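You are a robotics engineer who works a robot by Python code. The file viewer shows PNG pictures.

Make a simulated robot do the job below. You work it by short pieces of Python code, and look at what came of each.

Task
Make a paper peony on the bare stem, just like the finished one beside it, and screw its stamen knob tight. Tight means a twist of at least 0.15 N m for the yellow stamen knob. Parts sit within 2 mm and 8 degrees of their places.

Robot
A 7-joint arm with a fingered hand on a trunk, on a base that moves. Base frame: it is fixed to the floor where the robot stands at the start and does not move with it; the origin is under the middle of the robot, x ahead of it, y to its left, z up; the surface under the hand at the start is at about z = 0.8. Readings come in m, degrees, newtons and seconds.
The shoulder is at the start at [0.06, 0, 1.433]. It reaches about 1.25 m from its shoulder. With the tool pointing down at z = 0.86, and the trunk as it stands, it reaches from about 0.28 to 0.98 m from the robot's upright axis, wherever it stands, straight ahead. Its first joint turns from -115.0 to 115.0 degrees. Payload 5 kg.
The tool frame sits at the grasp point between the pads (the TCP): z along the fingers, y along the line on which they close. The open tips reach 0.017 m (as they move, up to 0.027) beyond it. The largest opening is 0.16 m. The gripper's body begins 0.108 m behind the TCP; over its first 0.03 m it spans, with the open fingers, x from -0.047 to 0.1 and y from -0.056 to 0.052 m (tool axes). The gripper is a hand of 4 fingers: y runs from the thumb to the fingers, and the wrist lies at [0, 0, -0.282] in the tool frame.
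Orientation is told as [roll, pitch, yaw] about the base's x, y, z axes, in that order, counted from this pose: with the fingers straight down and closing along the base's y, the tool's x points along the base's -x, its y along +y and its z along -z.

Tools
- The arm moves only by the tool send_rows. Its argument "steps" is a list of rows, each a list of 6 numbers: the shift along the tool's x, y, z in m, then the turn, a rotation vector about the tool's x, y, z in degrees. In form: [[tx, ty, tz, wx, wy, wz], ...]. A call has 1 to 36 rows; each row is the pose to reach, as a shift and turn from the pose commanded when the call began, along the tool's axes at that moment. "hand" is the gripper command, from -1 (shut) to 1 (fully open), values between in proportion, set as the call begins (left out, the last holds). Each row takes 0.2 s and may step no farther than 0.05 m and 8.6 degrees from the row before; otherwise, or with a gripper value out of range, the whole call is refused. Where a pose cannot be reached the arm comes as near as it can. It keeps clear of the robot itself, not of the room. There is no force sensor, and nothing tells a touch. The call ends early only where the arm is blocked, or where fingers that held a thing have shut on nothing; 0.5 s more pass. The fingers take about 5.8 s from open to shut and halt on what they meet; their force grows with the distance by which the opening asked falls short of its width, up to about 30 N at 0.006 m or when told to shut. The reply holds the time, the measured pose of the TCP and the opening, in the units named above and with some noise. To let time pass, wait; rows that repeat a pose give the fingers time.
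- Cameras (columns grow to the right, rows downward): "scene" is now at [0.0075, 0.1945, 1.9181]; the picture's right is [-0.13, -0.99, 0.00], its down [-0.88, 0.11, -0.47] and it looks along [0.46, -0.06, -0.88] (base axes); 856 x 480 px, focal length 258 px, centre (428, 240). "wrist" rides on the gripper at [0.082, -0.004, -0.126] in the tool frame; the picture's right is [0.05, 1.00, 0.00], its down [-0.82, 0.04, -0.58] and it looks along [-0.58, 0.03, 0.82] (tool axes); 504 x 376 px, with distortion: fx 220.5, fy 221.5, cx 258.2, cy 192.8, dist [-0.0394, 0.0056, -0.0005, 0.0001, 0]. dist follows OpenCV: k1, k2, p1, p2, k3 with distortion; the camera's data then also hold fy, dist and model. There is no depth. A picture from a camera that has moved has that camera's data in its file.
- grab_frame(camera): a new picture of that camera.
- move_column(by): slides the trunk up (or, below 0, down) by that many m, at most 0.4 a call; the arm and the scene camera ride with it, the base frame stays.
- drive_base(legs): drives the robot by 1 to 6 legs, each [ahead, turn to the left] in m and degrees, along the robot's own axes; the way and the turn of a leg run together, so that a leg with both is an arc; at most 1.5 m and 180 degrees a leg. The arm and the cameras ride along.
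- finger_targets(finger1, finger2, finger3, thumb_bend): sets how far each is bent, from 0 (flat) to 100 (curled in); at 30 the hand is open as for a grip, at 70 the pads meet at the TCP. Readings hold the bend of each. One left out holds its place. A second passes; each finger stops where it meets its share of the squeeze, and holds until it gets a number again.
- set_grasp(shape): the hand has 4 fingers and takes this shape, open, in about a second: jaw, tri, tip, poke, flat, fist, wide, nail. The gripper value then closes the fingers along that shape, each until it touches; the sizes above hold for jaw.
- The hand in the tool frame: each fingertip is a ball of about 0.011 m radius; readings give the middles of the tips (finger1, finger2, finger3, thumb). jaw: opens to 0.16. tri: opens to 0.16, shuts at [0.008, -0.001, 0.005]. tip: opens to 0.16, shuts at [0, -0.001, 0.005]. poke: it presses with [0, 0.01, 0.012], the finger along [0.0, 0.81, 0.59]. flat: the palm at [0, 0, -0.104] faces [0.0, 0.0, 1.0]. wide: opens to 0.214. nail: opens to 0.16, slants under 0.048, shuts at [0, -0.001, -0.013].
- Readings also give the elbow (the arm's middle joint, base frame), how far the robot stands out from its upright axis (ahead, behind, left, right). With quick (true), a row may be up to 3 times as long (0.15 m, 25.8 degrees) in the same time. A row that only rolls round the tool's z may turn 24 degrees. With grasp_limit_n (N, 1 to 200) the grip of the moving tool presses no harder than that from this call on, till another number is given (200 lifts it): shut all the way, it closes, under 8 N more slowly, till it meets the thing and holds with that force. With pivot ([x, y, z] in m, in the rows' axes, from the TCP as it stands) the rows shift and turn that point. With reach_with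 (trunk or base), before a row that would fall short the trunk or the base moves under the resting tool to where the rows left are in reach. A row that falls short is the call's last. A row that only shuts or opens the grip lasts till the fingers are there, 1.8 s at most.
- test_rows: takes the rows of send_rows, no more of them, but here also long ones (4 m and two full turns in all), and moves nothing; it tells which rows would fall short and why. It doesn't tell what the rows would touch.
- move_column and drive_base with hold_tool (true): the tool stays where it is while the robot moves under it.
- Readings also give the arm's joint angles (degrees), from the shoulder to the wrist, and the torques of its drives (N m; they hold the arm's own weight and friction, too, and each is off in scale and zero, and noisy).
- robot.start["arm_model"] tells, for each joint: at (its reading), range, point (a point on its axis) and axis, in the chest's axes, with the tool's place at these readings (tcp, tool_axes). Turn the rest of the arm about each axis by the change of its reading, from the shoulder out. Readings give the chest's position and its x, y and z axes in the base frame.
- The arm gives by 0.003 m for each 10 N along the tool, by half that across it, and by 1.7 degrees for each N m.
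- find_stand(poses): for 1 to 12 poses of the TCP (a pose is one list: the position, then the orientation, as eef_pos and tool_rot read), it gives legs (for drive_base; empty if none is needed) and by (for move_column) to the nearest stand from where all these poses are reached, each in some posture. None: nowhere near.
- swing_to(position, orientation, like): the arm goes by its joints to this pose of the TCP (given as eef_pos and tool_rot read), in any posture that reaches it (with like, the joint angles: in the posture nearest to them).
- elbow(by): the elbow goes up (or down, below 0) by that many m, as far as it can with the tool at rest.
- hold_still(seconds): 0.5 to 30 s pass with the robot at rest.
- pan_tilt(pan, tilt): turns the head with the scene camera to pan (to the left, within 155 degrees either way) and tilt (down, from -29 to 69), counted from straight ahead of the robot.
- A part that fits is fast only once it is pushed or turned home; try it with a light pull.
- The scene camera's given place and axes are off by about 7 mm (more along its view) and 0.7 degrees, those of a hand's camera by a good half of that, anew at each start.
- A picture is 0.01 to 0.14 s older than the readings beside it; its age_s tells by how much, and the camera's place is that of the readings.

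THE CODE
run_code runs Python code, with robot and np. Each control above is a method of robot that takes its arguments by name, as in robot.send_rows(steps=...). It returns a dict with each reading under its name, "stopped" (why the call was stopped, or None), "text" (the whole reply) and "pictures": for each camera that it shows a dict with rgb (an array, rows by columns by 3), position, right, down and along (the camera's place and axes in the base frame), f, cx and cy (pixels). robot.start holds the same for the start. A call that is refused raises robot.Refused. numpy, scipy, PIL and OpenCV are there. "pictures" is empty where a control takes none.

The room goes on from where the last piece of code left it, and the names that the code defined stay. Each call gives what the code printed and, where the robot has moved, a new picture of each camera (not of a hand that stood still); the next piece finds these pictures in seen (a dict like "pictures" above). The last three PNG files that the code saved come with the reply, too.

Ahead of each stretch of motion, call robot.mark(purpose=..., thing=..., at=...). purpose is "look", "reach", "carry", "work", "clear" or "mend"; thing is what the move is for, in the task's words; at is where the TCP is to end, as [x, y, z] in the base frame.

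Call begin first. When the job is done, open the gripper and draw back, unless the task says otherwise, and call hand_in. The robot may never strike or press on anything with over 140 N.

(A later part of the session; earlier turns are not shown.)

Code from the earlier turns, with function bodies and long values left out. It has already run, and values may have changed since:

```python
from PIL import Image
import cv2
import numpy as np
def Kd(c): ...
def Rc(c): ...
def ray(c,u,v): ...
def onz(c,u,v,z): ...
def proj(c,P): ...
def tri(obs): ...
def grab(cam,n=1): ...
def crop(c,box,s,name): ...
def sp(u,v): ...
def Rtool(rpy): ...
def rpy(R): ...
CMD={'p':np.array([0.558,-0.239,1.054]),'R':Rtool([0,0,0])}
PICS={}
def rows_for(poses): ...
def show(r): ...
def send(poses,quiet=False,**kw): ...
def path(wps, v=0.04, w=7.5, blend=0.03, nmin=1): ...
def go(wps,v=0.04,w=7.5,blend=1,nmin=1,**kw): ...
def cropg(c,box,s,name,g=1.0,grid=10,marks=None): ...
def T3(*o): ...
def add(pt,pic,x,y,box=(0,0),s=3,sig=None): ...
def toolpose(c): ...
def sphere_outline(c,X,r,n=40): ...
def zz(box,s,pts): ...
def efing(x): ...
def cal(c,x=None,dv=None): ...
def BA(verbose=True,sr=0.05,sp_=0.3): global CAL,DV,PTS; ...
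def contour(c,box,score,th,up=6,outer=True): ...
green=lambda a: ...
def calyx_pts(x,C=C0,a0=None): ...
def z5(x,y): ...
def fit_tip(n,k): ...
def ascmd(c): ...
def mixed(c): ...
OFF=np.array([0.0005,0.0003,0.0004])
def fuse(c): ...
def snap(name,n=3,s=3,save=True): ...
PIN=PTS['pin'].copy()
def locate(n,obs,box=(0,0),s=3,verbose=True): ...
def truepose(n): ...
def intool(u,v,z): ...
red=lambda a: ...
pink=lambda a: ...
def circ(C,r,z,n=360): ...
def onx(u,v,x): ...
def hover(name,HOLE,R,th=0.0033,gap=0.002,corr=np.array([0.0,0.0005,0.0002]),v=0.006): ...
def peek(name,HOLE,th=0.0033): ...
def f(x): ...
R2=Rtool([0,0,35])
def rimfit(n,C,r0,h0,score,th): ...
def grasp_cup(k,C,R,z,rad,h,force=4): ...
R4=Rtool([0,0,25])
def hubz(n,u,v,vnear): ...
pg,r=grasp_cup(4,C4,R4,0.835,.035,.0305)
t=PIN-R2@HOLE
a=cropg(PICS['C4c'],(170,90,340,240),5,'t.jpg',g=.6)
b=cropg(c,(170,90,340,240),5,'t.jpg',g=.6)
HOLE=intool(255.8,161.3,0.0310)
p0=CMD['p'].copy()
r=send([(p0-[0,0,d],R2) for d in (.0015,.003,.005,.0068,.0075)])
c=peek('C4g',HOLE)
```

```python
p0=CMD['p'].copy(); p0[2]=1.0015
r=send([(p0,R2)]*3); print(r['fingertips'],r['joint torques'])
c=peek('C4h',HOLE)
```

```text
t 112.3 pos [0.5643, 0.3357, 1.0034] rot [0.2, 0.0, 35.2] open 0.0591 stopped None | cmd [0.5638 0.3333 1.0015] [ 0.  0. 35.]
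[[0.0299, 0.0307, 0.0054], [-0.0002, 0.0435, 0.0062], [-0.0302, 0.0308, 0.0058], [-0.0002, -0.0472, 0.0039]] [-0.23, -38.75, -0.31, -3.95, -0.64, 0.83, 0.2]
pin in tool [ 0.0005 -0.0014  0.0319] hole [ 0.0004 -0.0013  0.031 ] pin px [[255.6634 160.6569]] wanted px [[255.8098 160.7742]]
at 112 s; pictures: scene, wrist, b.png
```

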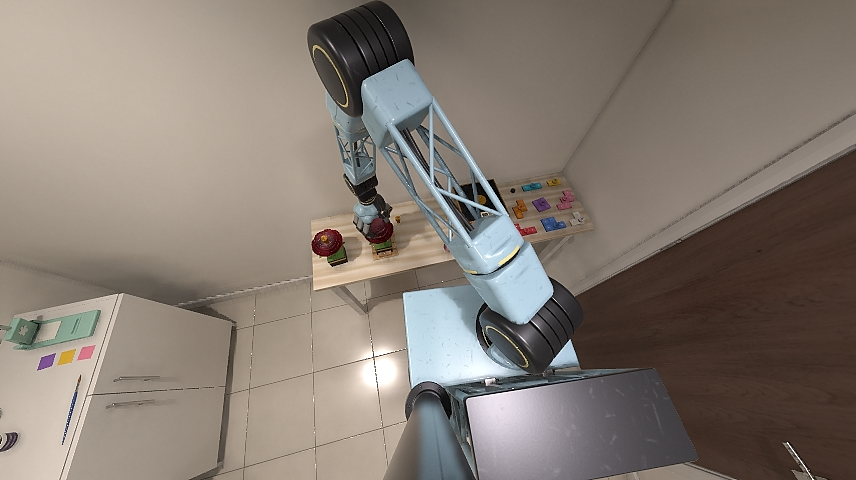

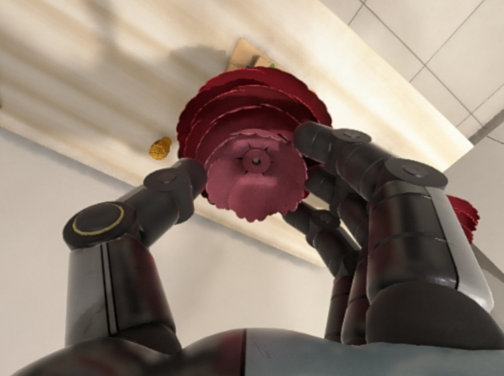

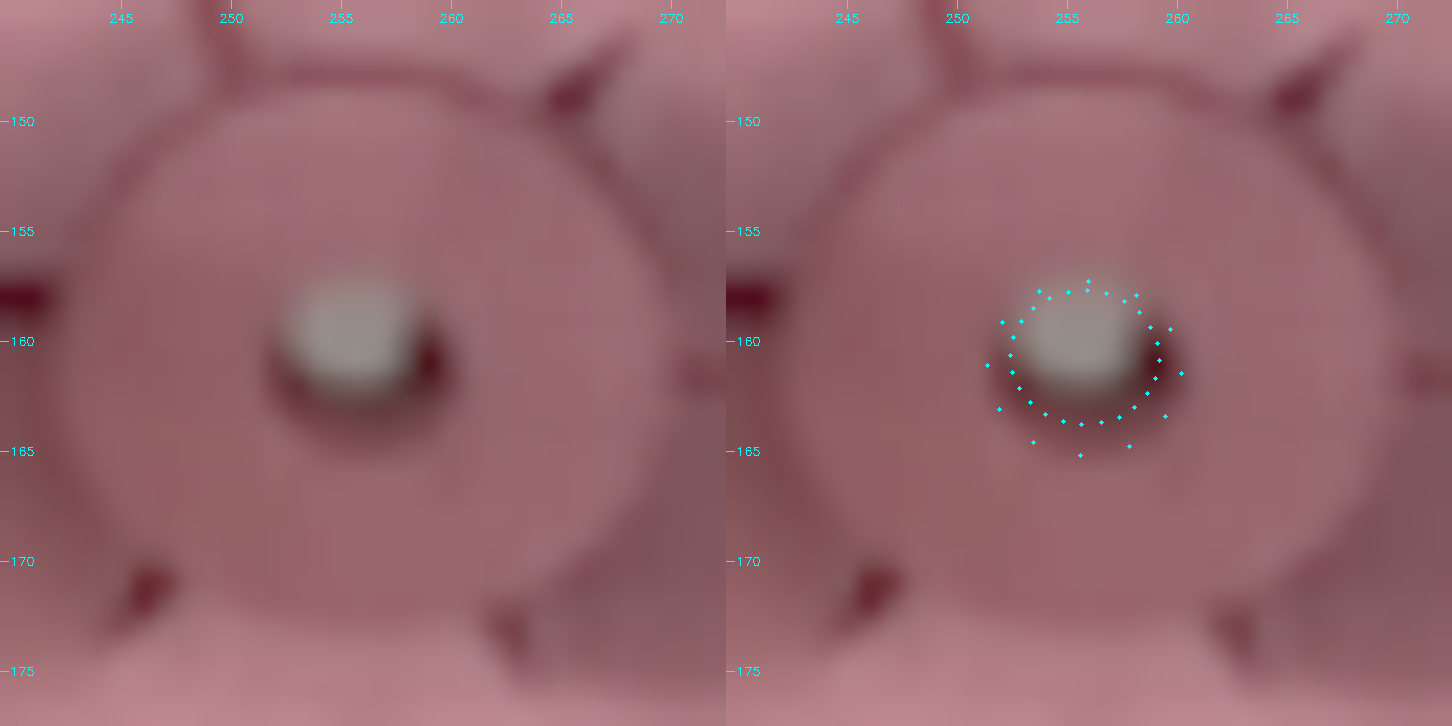

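```python
robot.mark(purpose='clear',thing='fourth petal layer',at=[p0[0],p0[1],1.025])
p0[2]=1.0025
r=send([(p0,R2)],hand=0.05,grasp_limit_n=10); print(r['fingertips'],r['joint torques'])
c=snap('C4i',n=6,save=False); b=cropg(c,(170,60,340,230),5,'t.jpg',g=.6,marks=proj(cal('C4i'),np.vstack([circ(PIN,.011,.955,16),circ(PIN,.035,.951+.031,60),circ(PIN,.045,.947+.031,60)])))
a=cropg(c,(238,133,272,167),25,'t.jpg',g=.5,grid=5)
Image.fromarray(np.hstack([a,b])).save('b.png')
```

```text
t 114.2 pos [0.5646, 0.3327, 1.0014] rot [-0.1, 0.0, 35.2] open 0.0855 stopped None | cmd [0.5638 0.3333 1.0025] [ 0.  0. 35.]
[[0.0301, 0.053, 0.0063], [0.0004, 0.0532, 0.0065], [-0.0295, 0.0531, 0.0064], [-0.0005, -0.0558, 0.0041]] [1.14, -43.69, 0.9, -6.2, -0.47, 0.74, 0.14]
at 114 s; pictures: scene, wrist, b.png
```

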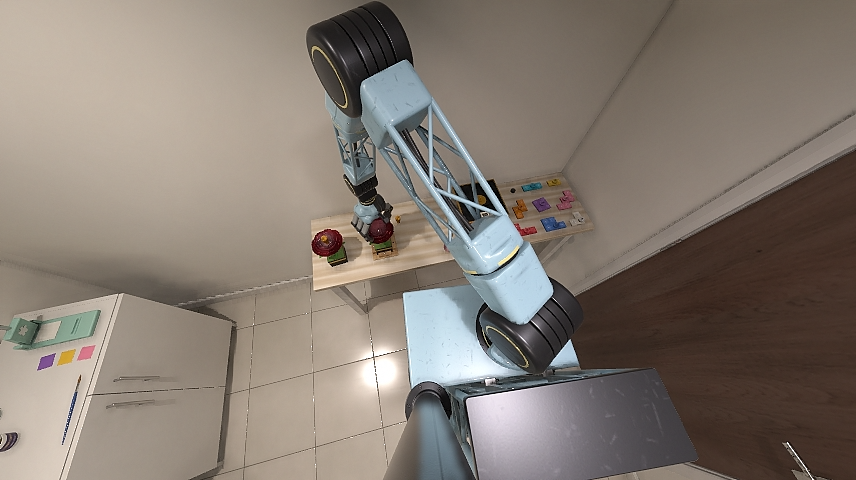

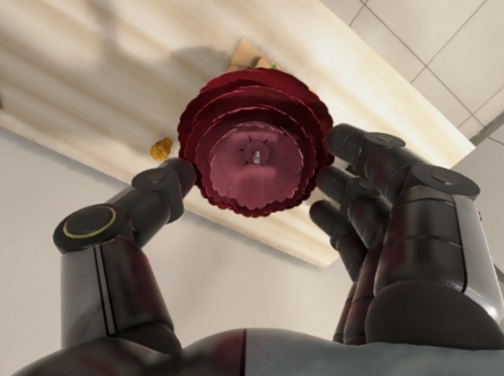

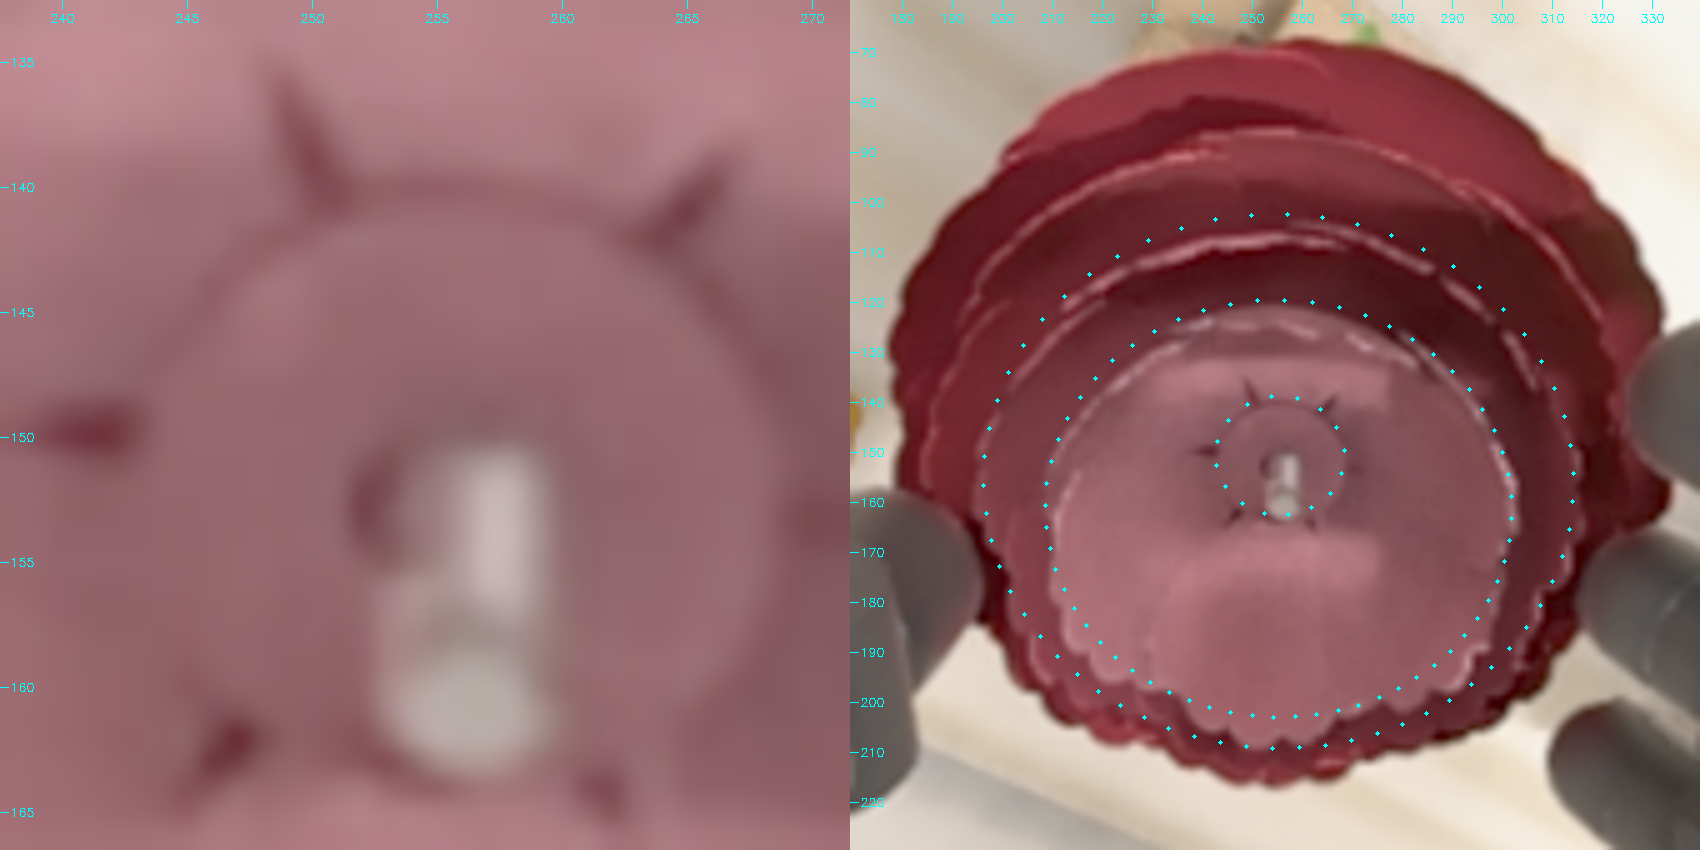

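```python
print('hub4',hubz('C4i',256.1,160.9,141.0))
C5=PTS['h5'].copy(); p0=CMD['p'].copy()
r=go([([p0[0],p0[1],1.02],R2),([p0[0]-.005,p0[1]-.03,1.03],R2)],v=0.02,hand=1)
robot.mark(purpose='reach',thing='smallest petal layer',at=[C5[0],C5[1],0.824])
r=robot.set_grasp(shape='nail')
r=go([([0.535,0.12,1.02],R2),([C5[0],C5[1]+.005,0.93],R2),([C5[0],C5[1],0.865],R2)],v=[0.035,0.03,0.02],hand=-0.2); print(r['fingertips'])
c=snap('C5a',n=6)
cropg(c,(210,100,310,200),10,'a.png',g=.6,marks=proj(cal('C5a'),np.vstack([C5,circ(C5,.0255,.827,60)])));
```

```text
hub4 0.9557733376486919
t 115.7 pos [0.5602, 0.3054, 1.0299] rot [-0.1, 0.0, 35.2] open 0.1595 stopped None | cmd [0.5588 0.3033 1.03  ] [ 0.  0. 35.]
t 120.1 pos [0.5132, 0.0254, 0.8653] rot [-0.1, 0.0, 35.2] open 0.0628 stopped None | cmd [0.5125 0.0257 0.865 ] [ 0.  0. 35.]
[[0.0311, 0.1242, -0.0152], [0.0001, 0.0412, -0.0002], [-0.0303, 0.1231, -0.0127], [0.0008, -0.0441, -0.0026]]
at 120 s; pictures: scene, wrist, C5a.png, a.png
```

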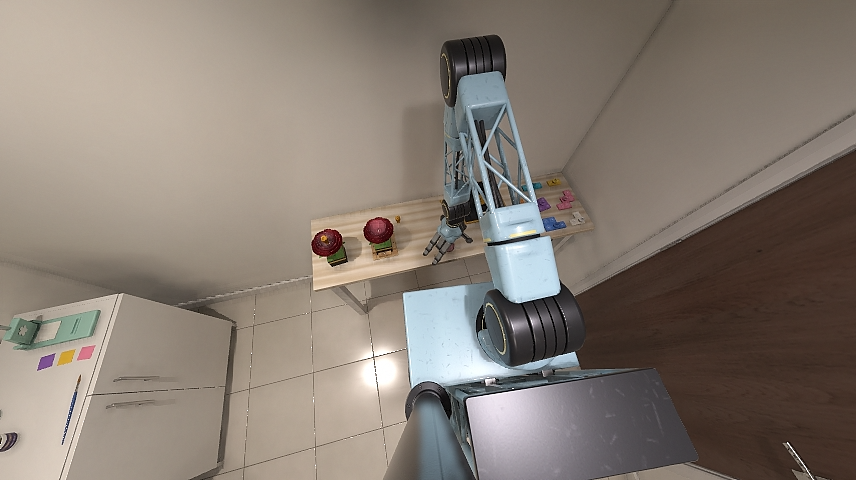

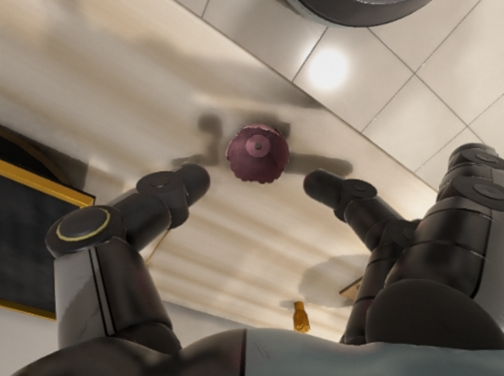

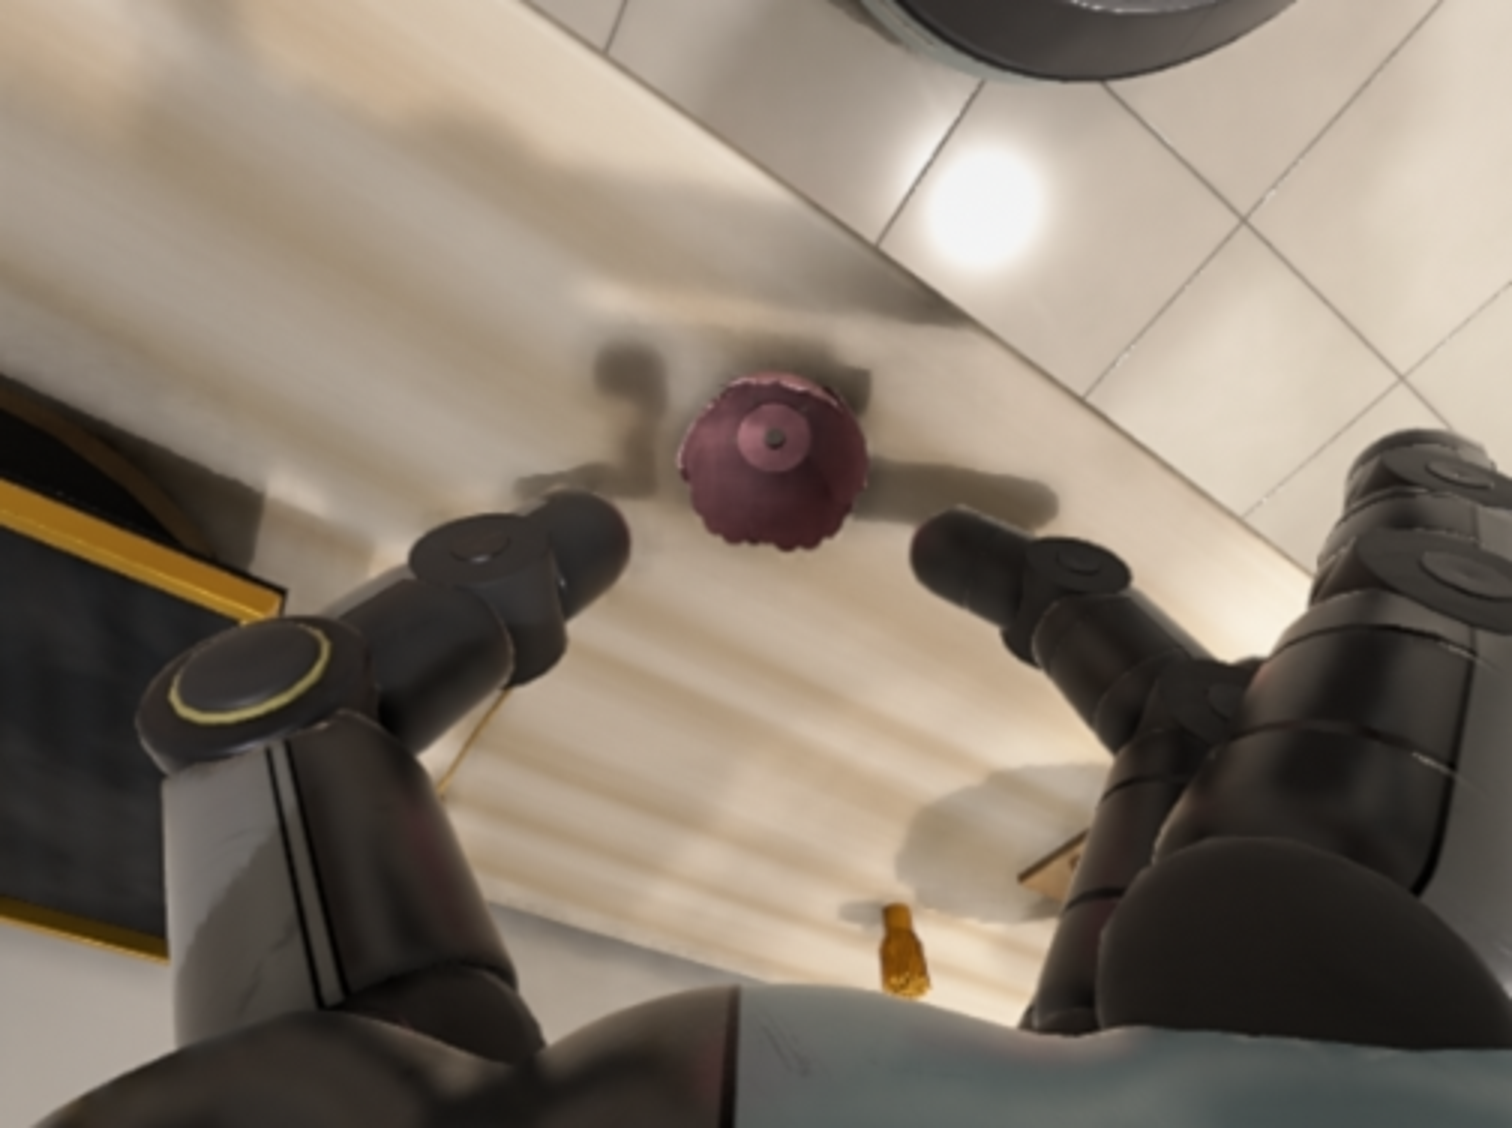

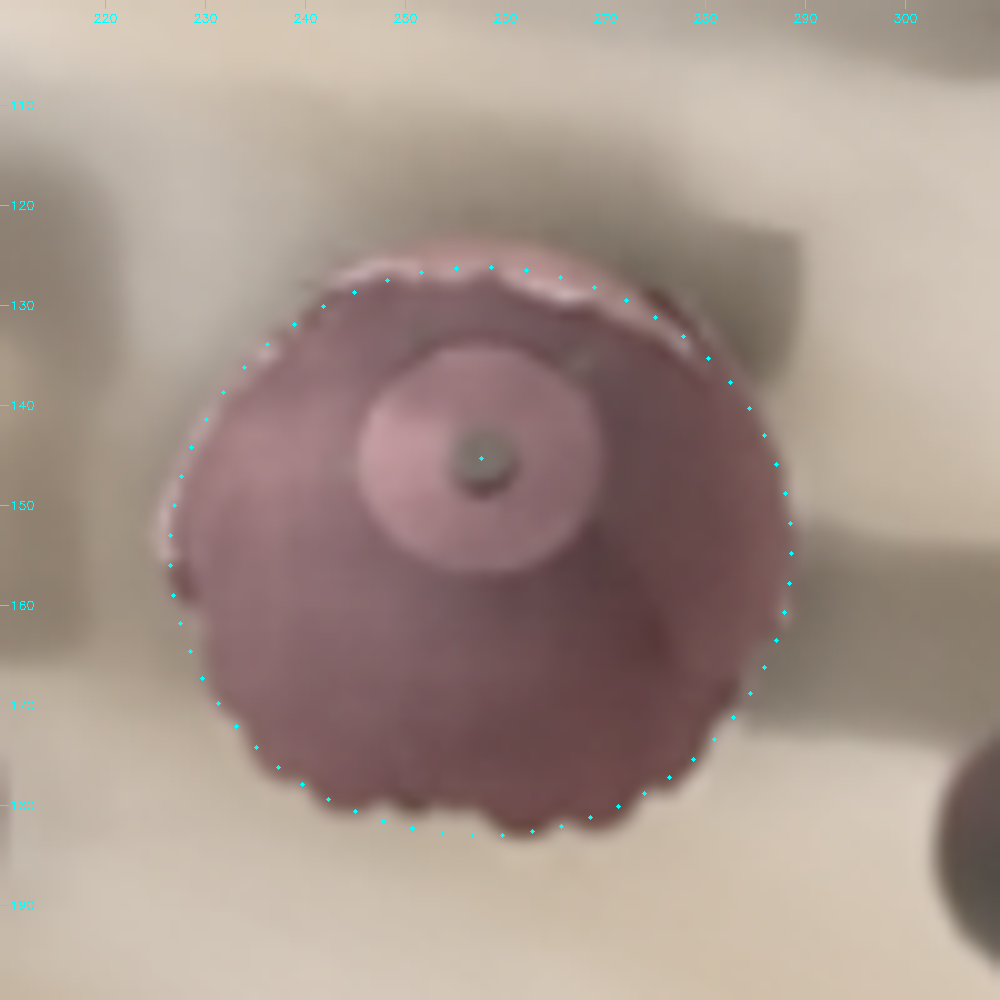

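```python
c=snap('C5a',n=12,save=False)
C5=onz(cal('C5a'),257.7,145.6,.8033); print(C5)
a=c['rgb'][115:195,218:298].astype(float).sum(2); a=np.log(a+5); a=a-cv2.GaussianBlur(a,(0,0),3); a=np.clip(128+a*900,0,255).astype(np.uint8)
Image.fromarray(a).resize((880,880),Image.BICUBIC).save('a.png')
import matplotlib; matplotlib.use('Agg'); import matplotlib.pyplot as plt
plt.figure(figsize=(12,4))
for n,b in (('C5a',(215,115,300,195)),('W0',(405,52,465,108)),('L2',(0,28,58,90)),('L1',(165,0,228,32))):
    cc=cal(n); out=[]
    for u,v in contour(PICS[n],b,pink,.09)[::2]:
        d=ray(cc,u,v); o=cc['position']-np.r_[C5[:2],0]; A=d[:2]@d[:2];B=o[:2]@d[:2];D=B*B-A*(o[:2]@o[:2]-.0255**2)
        if D>0:
            X=o+d*(-B+np.sqrt(D))/A
            if X[:2]@d[:2]/np.sqrt(A)>.012: out.append((np.degrees(np.arctan2(X[1],X[0])),X[2]))
    out=np.array(out); plt.plot(out[:,0],out[:,1],'.',label=n)
plt.ylim(.812,.84);plt.grid();plt.legend();plt.xticks(range(-180,181,20));plt.savefig('b.png')
```

```text
[0.5128 0.026  0.8033]
Traceback (most recent call last):
  File "code62", line 6, in <module>
    import matplotlib; matplotlib.use('Agg'); import matplotlib.pyplot as plt
    ^^^^^^^^^^^^^^^^^
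ModuleNotFoundError: No module named 'matplotlib'
at 120 s; pictures: a.png
```

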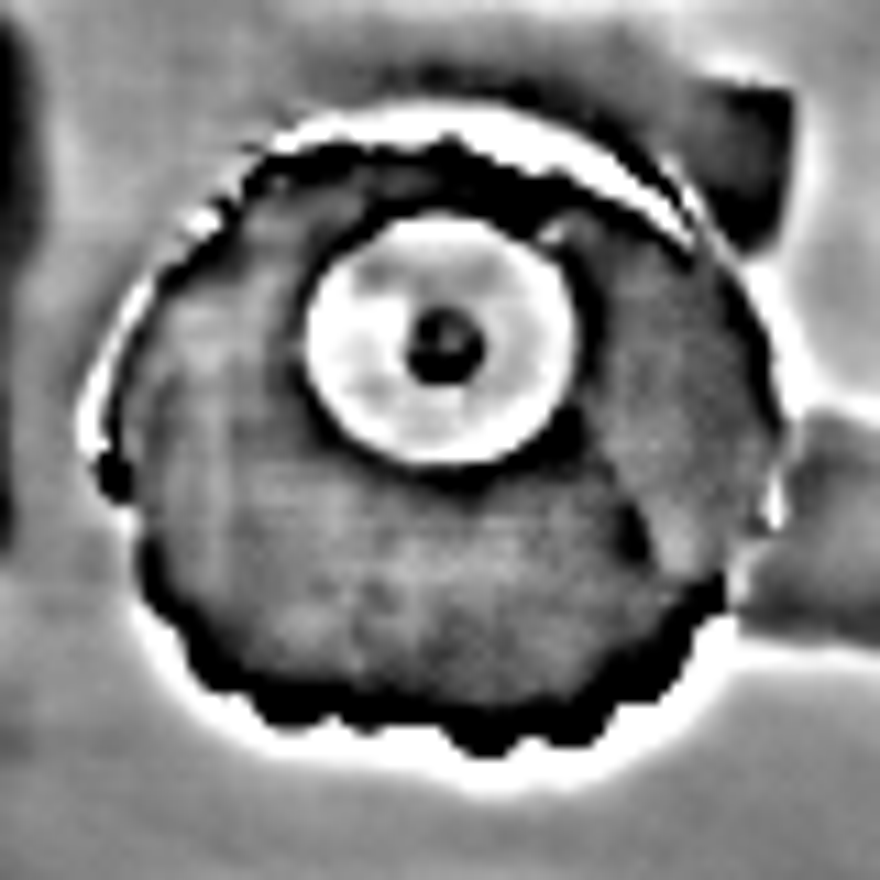

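```python
R5=Rtool([0,0,39]); pg=np.r_[C5[:2],0.8245]-OFF+R5@np.array([0,0.0005,0])
r=go([(pg+[0,0,0.012],R5),(pg,R5)],v=[0.008,0.005],hand=-0.385); print(r['fingertips'],r['joint torques'])
c=snap('C5b',n=4,save=False); print(truepose('C5b')[0])
cropg(c,(185,125,330,230),9,'a.png',g=.55,marks=proj(cal('C5b'),np.vstack([C5,circ(C5,.0255,.827,60)])));
```

```text
t 122.2 pos [0.513, 0.0262, 0.8228] rot [0.0, 0.2, 39.0] open 0.0495 stopped None | cmd [0.5119 0.026  0.8241] [ 0.  0. 39.]
[[0.0297, 0.1237, -0.0144], [0.0007, 0.0347, -0.0106], [-0.0303, 0.1231, -0.0127], [0.0003, -0.0378, -0.0131]] [-0.58, -41.98, 0.66, 0.22, -0.44, 0.73, 0.3]
[0.5126 0.0261 0.8244]
at 122 s; pictures: scene, wrist, a.png
```

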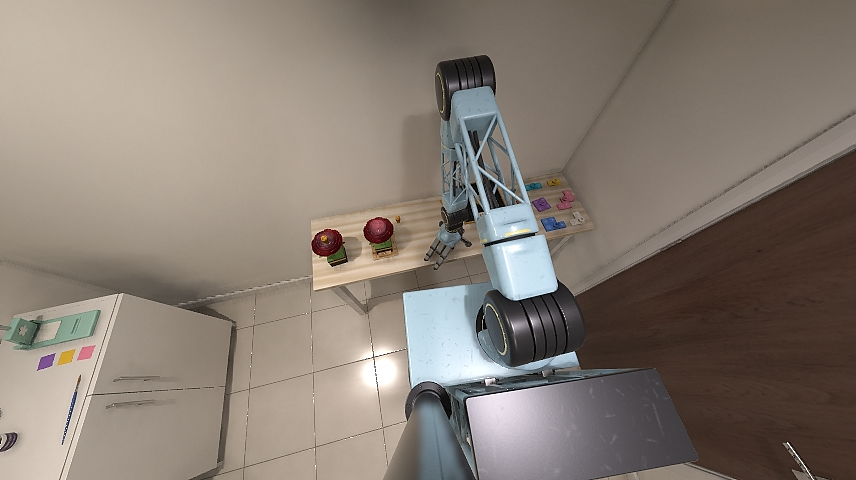

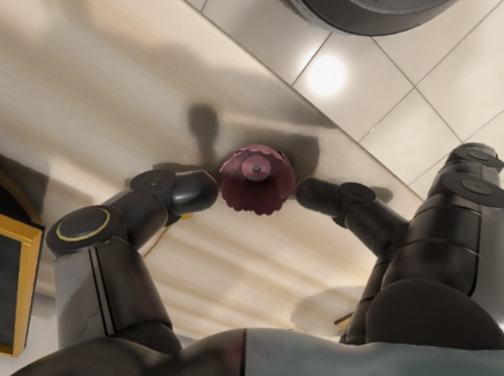

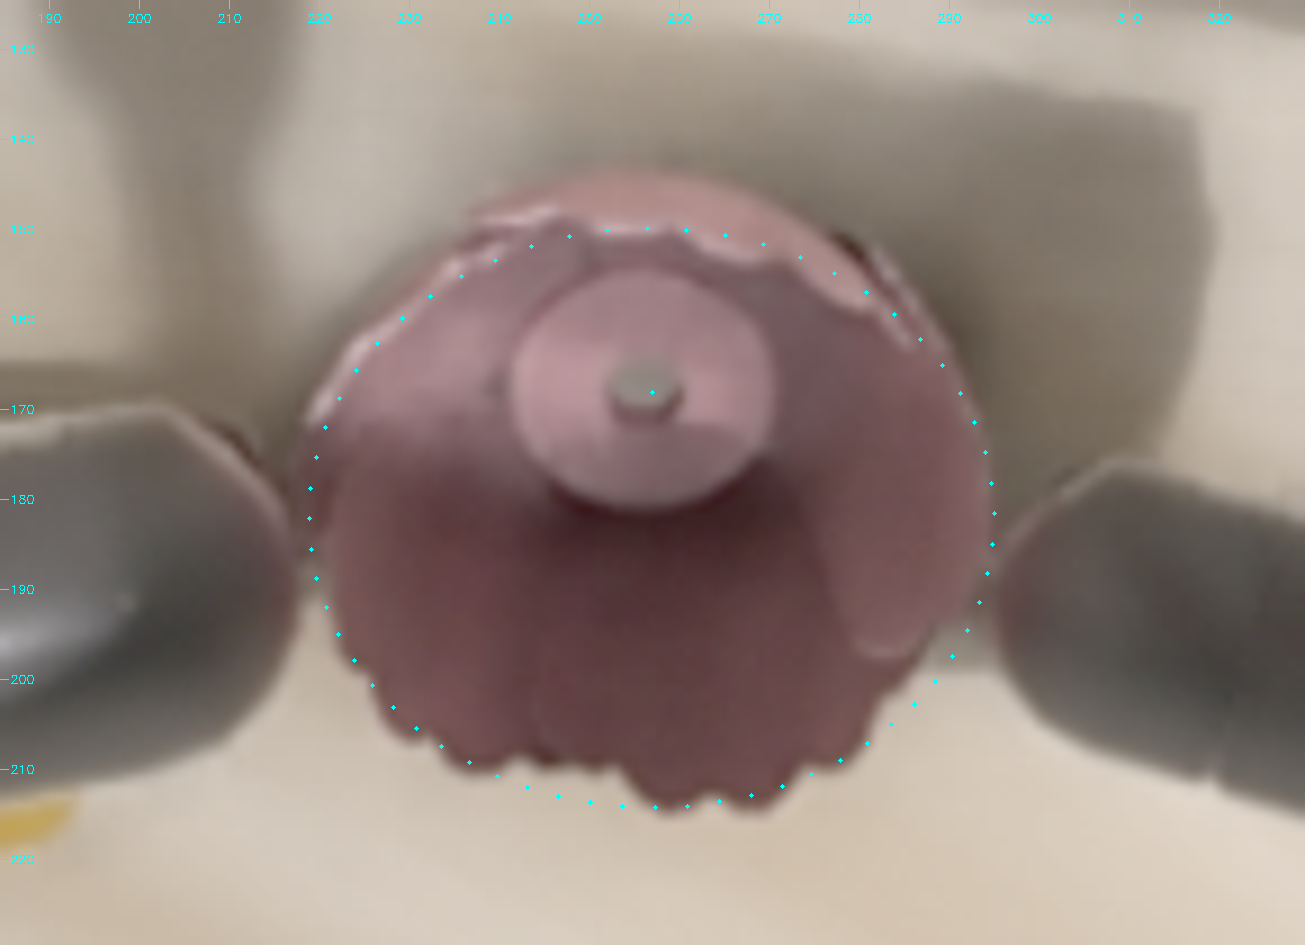

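```python
pg=pg-[0,0,0.0006]
r=send([(pg,R5)]*7,hand=-1,grasp_limit_n=4); print(r['bend'],r['fingertips'],r['joint torques'])
c=snap('C5c',n=3,save=False); print(truepose('C5c')[0]); a=cropg(c,(195,130,320,230),7,'a.png',g=.55,marks=proj(cal('C5c'),np.vstack([C5,circ(C5,.0255,.827,60)])))
```

```text
t 124.2 pos [0.5131, 0.0263, 0.8241] rot [0.0, 0.2, 39.0] open 0.0472 stopped None | cmd [0.5119 0.026  0.8235] [ 0.  0. 39.]
[18.0, 63.0, 13.0, 47.0] [[0.0306, 0.1048, -0.0012], [0.0, 0.0326, -0.0125], [-0.0302, 0.1094, -0.0037], [-0.0004, -0.0353, -0.0142]] [-0.04, -40.46, -0.87, -0.32, -0.36, 0.71, 0.23]
[0.5123 0.0267 0.824 ]
at 124 s; pictures: scene, wrist, a.png
```

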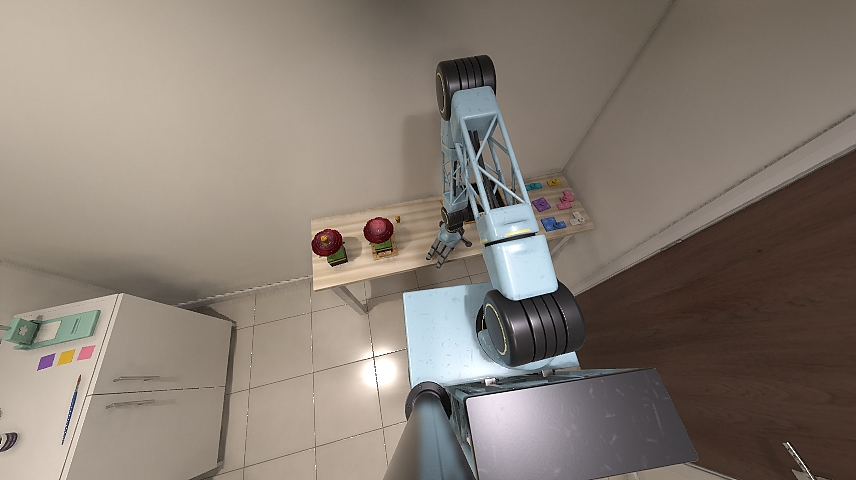

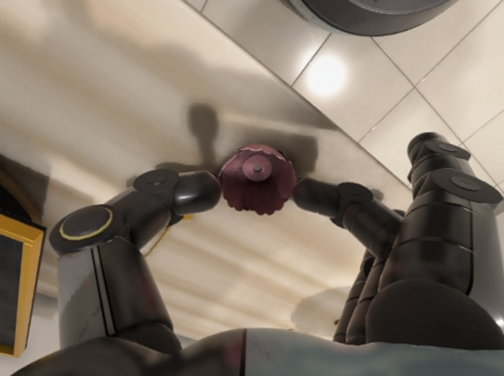

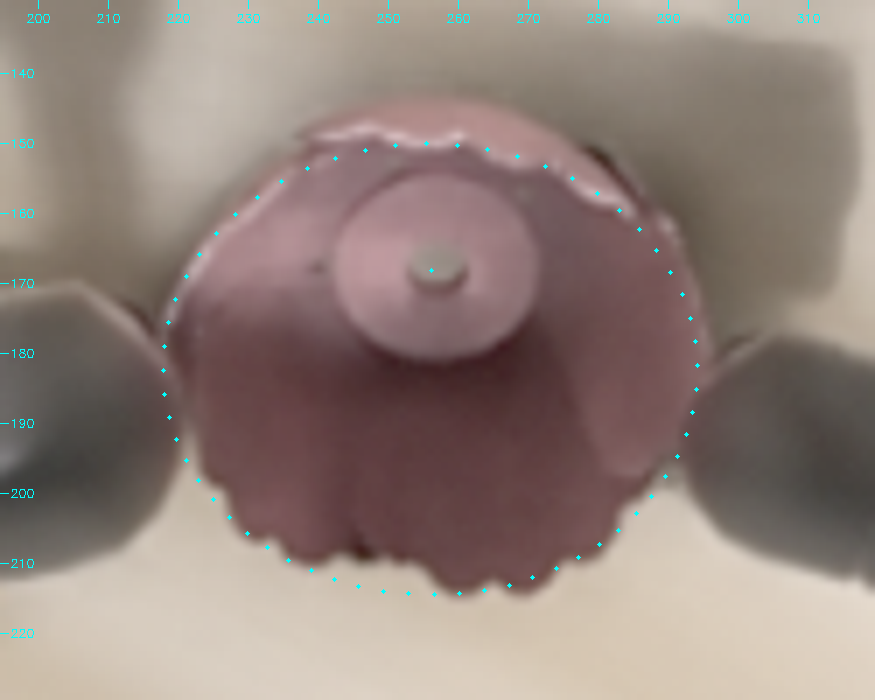

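```python
robot.mark(purpose='carry',thing='smallest petal layer',at=[PIN[0],PIN[1],0.988])
r=send([(pg+[0,0,d],R5) for d in (.0007,.0015,.0025,.004,.006,.010,.016,.022)]); print(r['bend'],r['fingertips'])
c=snap('C5d',n=3,save=False); b=cropg(c,(195,130,320,230),7,'t.jpg',g=.55,marks=proj(cal('C5c'),np.vstack([C5,circ(C5,.0255,.827,60)])))
Image.fromarray(np.hstack([a,b])).save('a.png')
```

```text
t 126.2 pos [0.5122, 0.0281, 0.8451] rot [0.0, 0.2, 39.0] open 0.0471 stopped None | cmd [0.5119 0.026  0.8455] [ 0.  0. 39.]
[18.0, 63.0, 13.0, 47.0] [[0.0306, 0.1048, -0.0012], [0.0, 0.0326, -0.0125], [-0.0296, 0.1088, -0.0015], [-0.0004, -0.0353, -0.0142]]
at 126 s; pictures: scene, wrist, a.png
```

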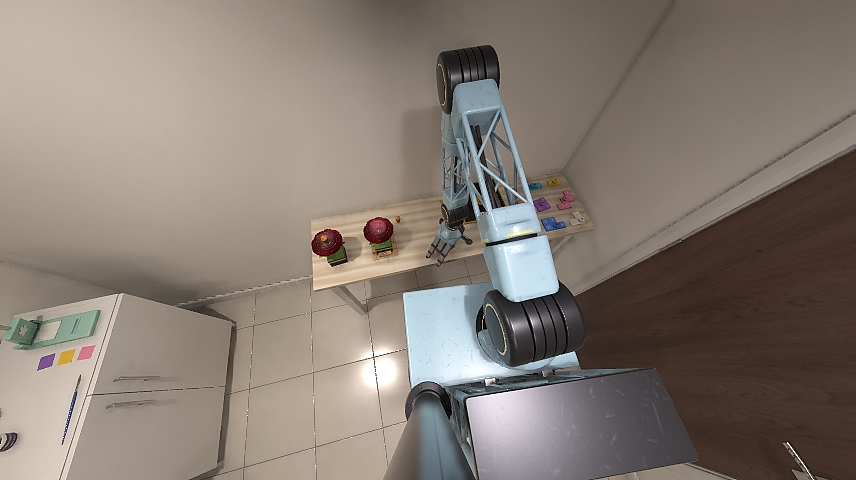

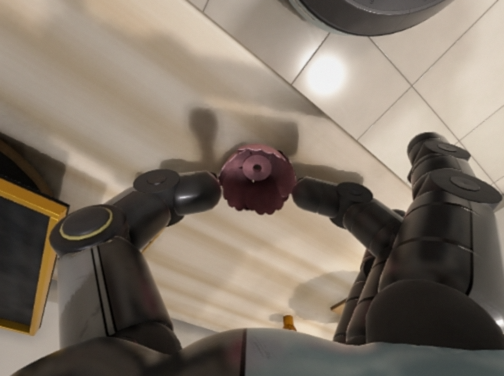

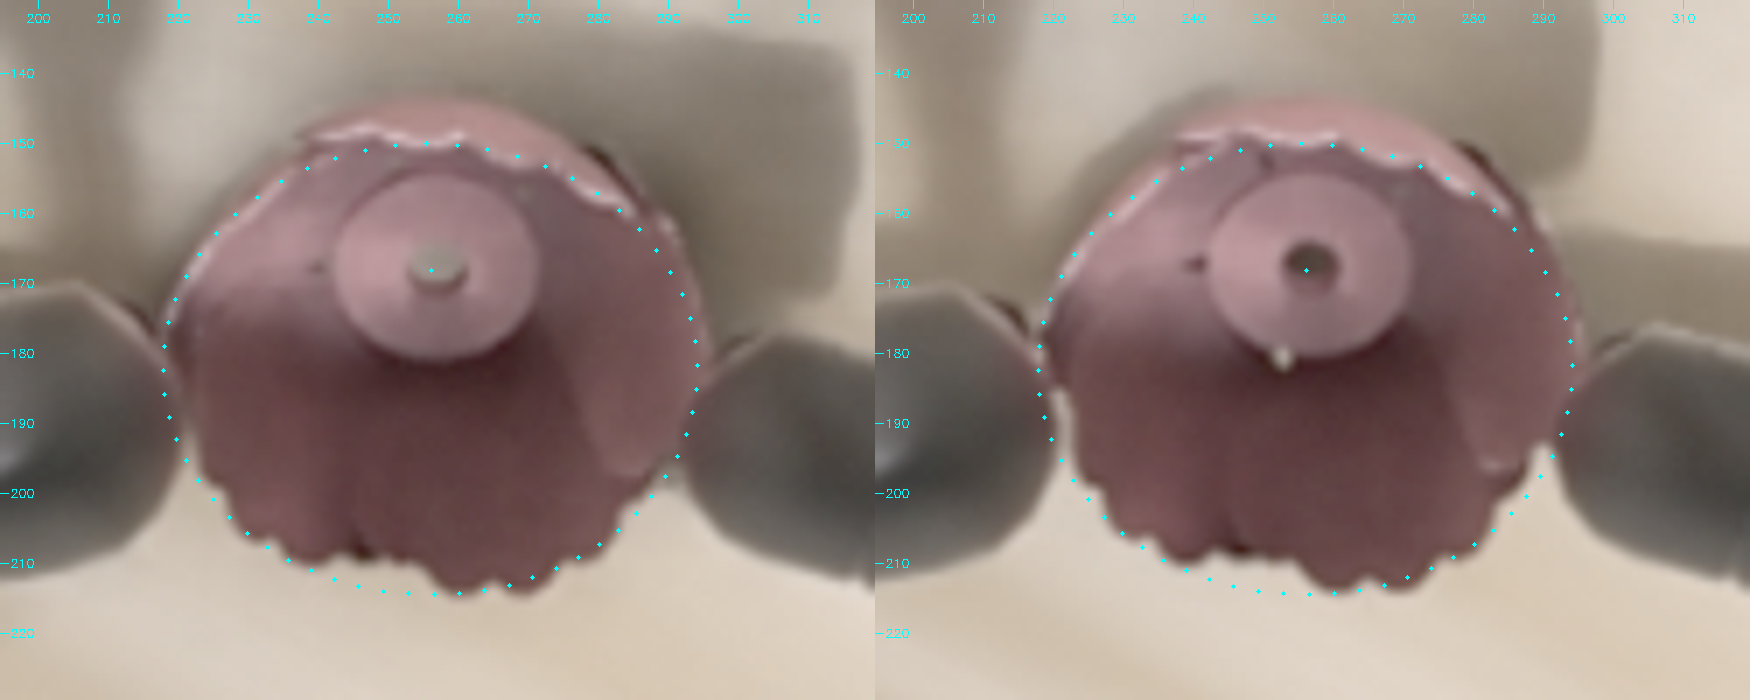

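```python
HOLE=intool(256.6,167.6,0.0209); t=PIN-R5@HOLE
r=go([(CMD['p']+[0,0.005,0.04],R5),([0.545,0.17,1.025],R5),([t[0],t[1]-.035,1.028],R5),([t[0],t[1]-.0005,1.016],R5)],v=[0.018,0.028,0.028,0.018]); print(r['bend'],r['fingertips'])
c=peek('C5e',HOLE)
b=cropg(c,(195,130,320,230),7,'t.jpg',g=.55,marks=proj(cal('C5c'),np.vstack([C5,circ(C5,.0255,.827,60)])));Image.fromarray(np.hstack([a,b])).save('a.png')
```

```text
t 130.3 pos [0.5659, 0.3339, 1.0163] rot [-0.1, -0.1, 38.9] open 0.0471 stopped None | cmd [0.5643 0.3324 1.016 ] [ 0.  0. 39.]
[18.0, 63.0, 13.0, 47.0] [[0.0306, 0.1048, -0.0012], [0.0, 0.0326, -0.0125], [-0.0296, 0.1088, -0.0015], [-0.0004, -0.0353, -0.0142]]
pin in tool [ 0.0012 -0.0001  0.0458] hole [ 0.0004 -0.0006  0.0209] pin px [[257.424  152.3877]] wanted px [[256.768  153.2785]]
at 130 s; pictures: scene, wrist, b.png, a.png
```

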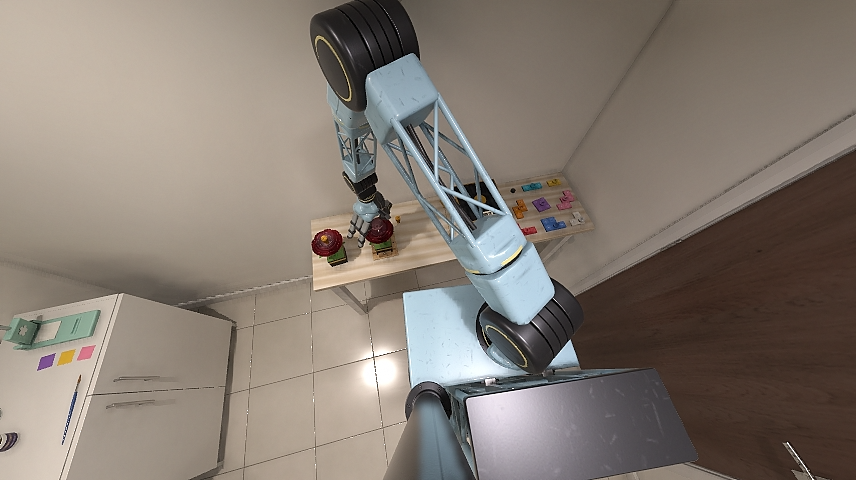

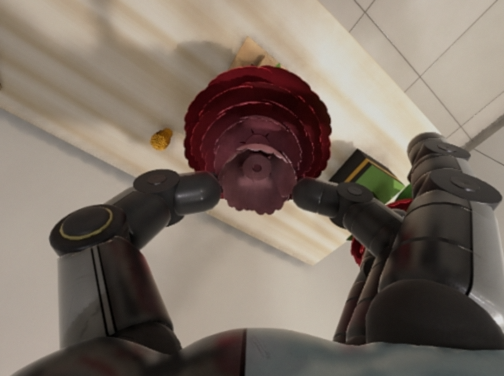

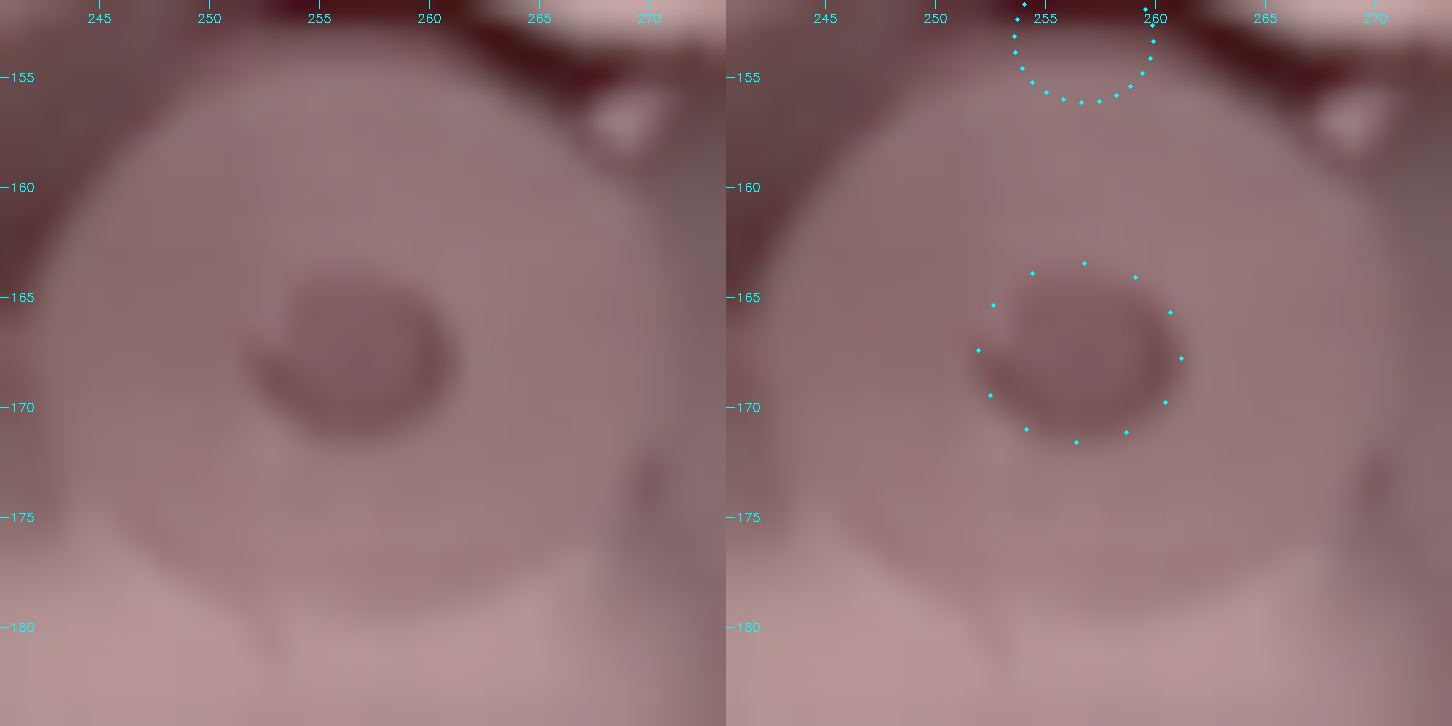

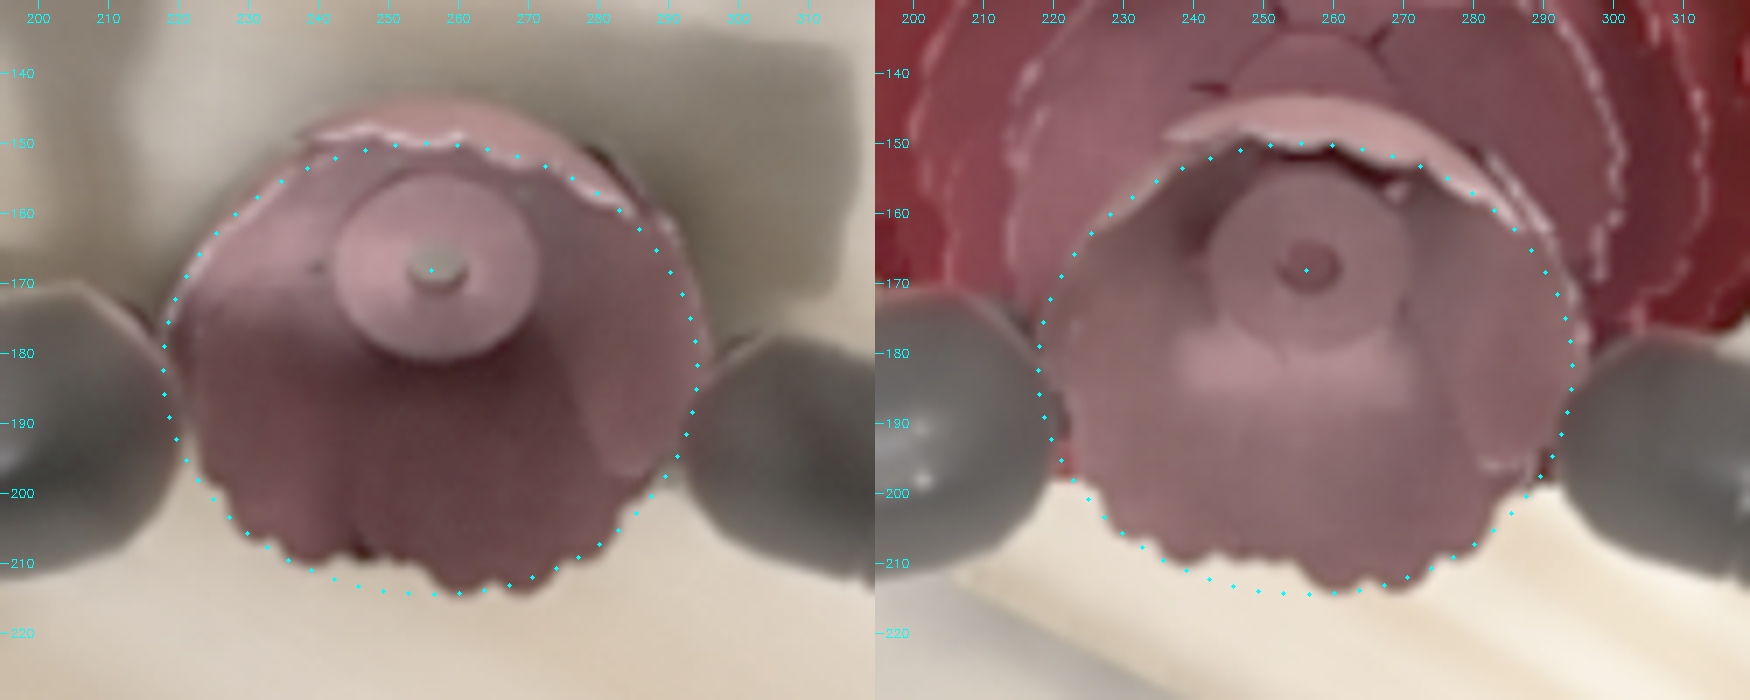

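```python
c=hover('C5f',HOLE,R5,th=0.004,gap=0.0012,corr=np.array([0.0003,0.0003,0.0001]))
```

```text
t 131.8 pos [0.5651, 0.3336, 0.9956] rot [-0.1, -0.2, 38.9] open 0.0471 stopped None | cmd [0.564  0.3326 0.996 ] [ 0.  0. 39.]
pin in tool [ 0.0015 -0.0005  0.026 ] hole [ 0.0004 -0.0006  0.0209] pin px [[256.7548 163.1294]] wanted px [[256.6376 164.3882]]
at 132 s; pictures: scene, wrist, b.png
```

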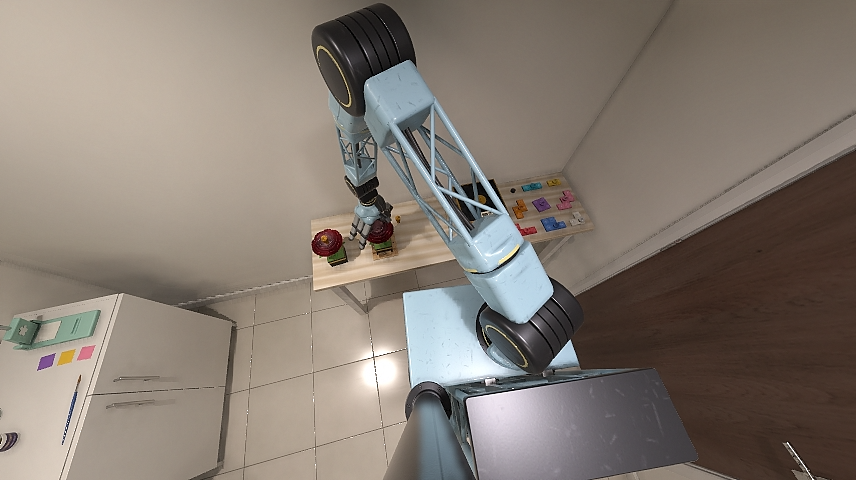

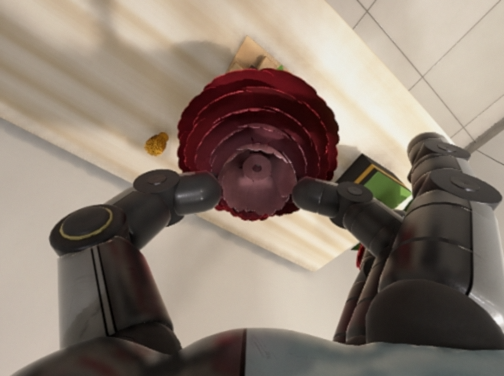

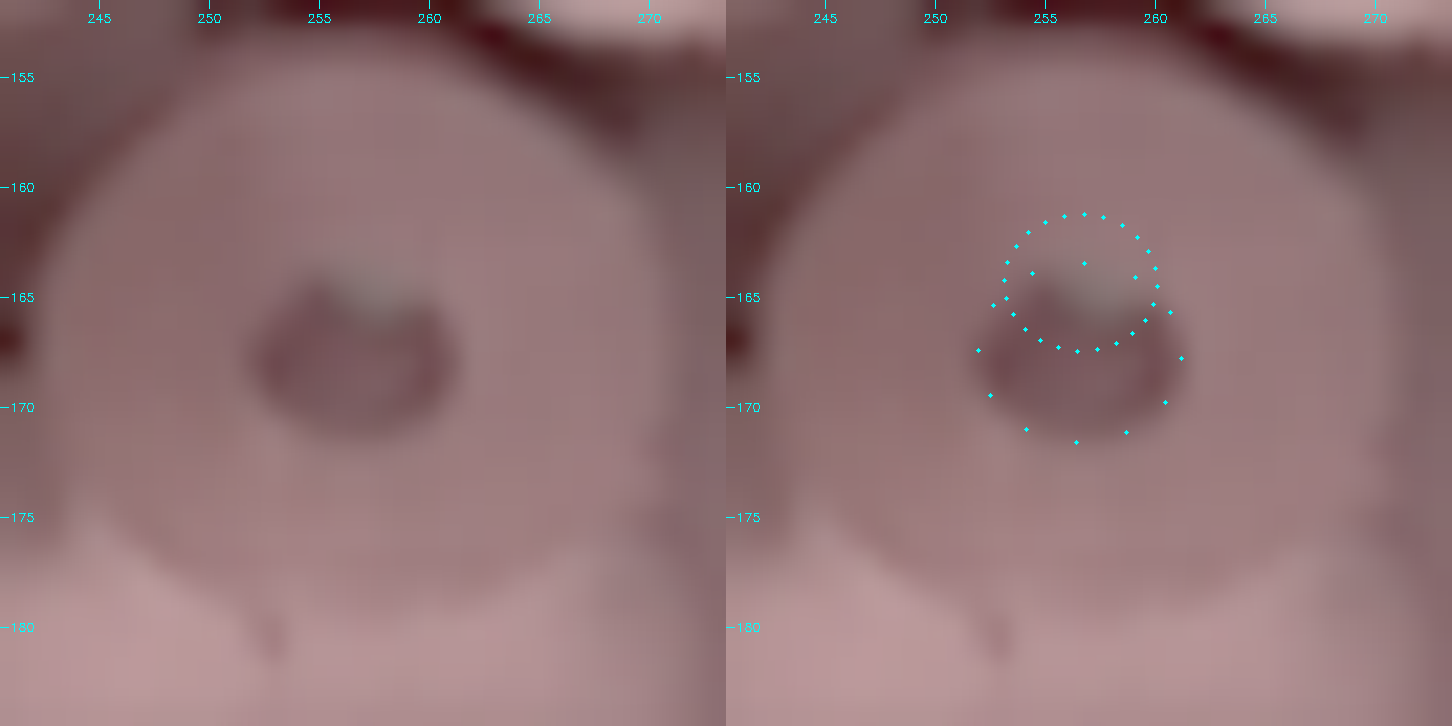

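```python
p0=CMD['p']+R5@np.array([0.0009,0.0007,0.0005])
r=send([(p0,R5)]*3); print(r['joint torques'])
c=peek('C5g',HOLE)
```

```text
t 132.5 pos [0.5643, 0.3342, 0.9951] rot [-0.1, -0.2, 38.9] open 0.0471 stopped None | cmd [0.5629 0.3326 0.9955] [ 0.  0. 39.]
[0.23, -44.4, 1.65, -6.33, -0.38, 0.73, 0.19]
pin in tool [ 0.0006 -0.0009  0.0261] hole [ 0.0004 -0.0006  0.0209] pin px [[256.2029 164.1297]] wanted px [[256.6381 164.3482]]
at 133 s; pictures: scene, wrist, b.png
```

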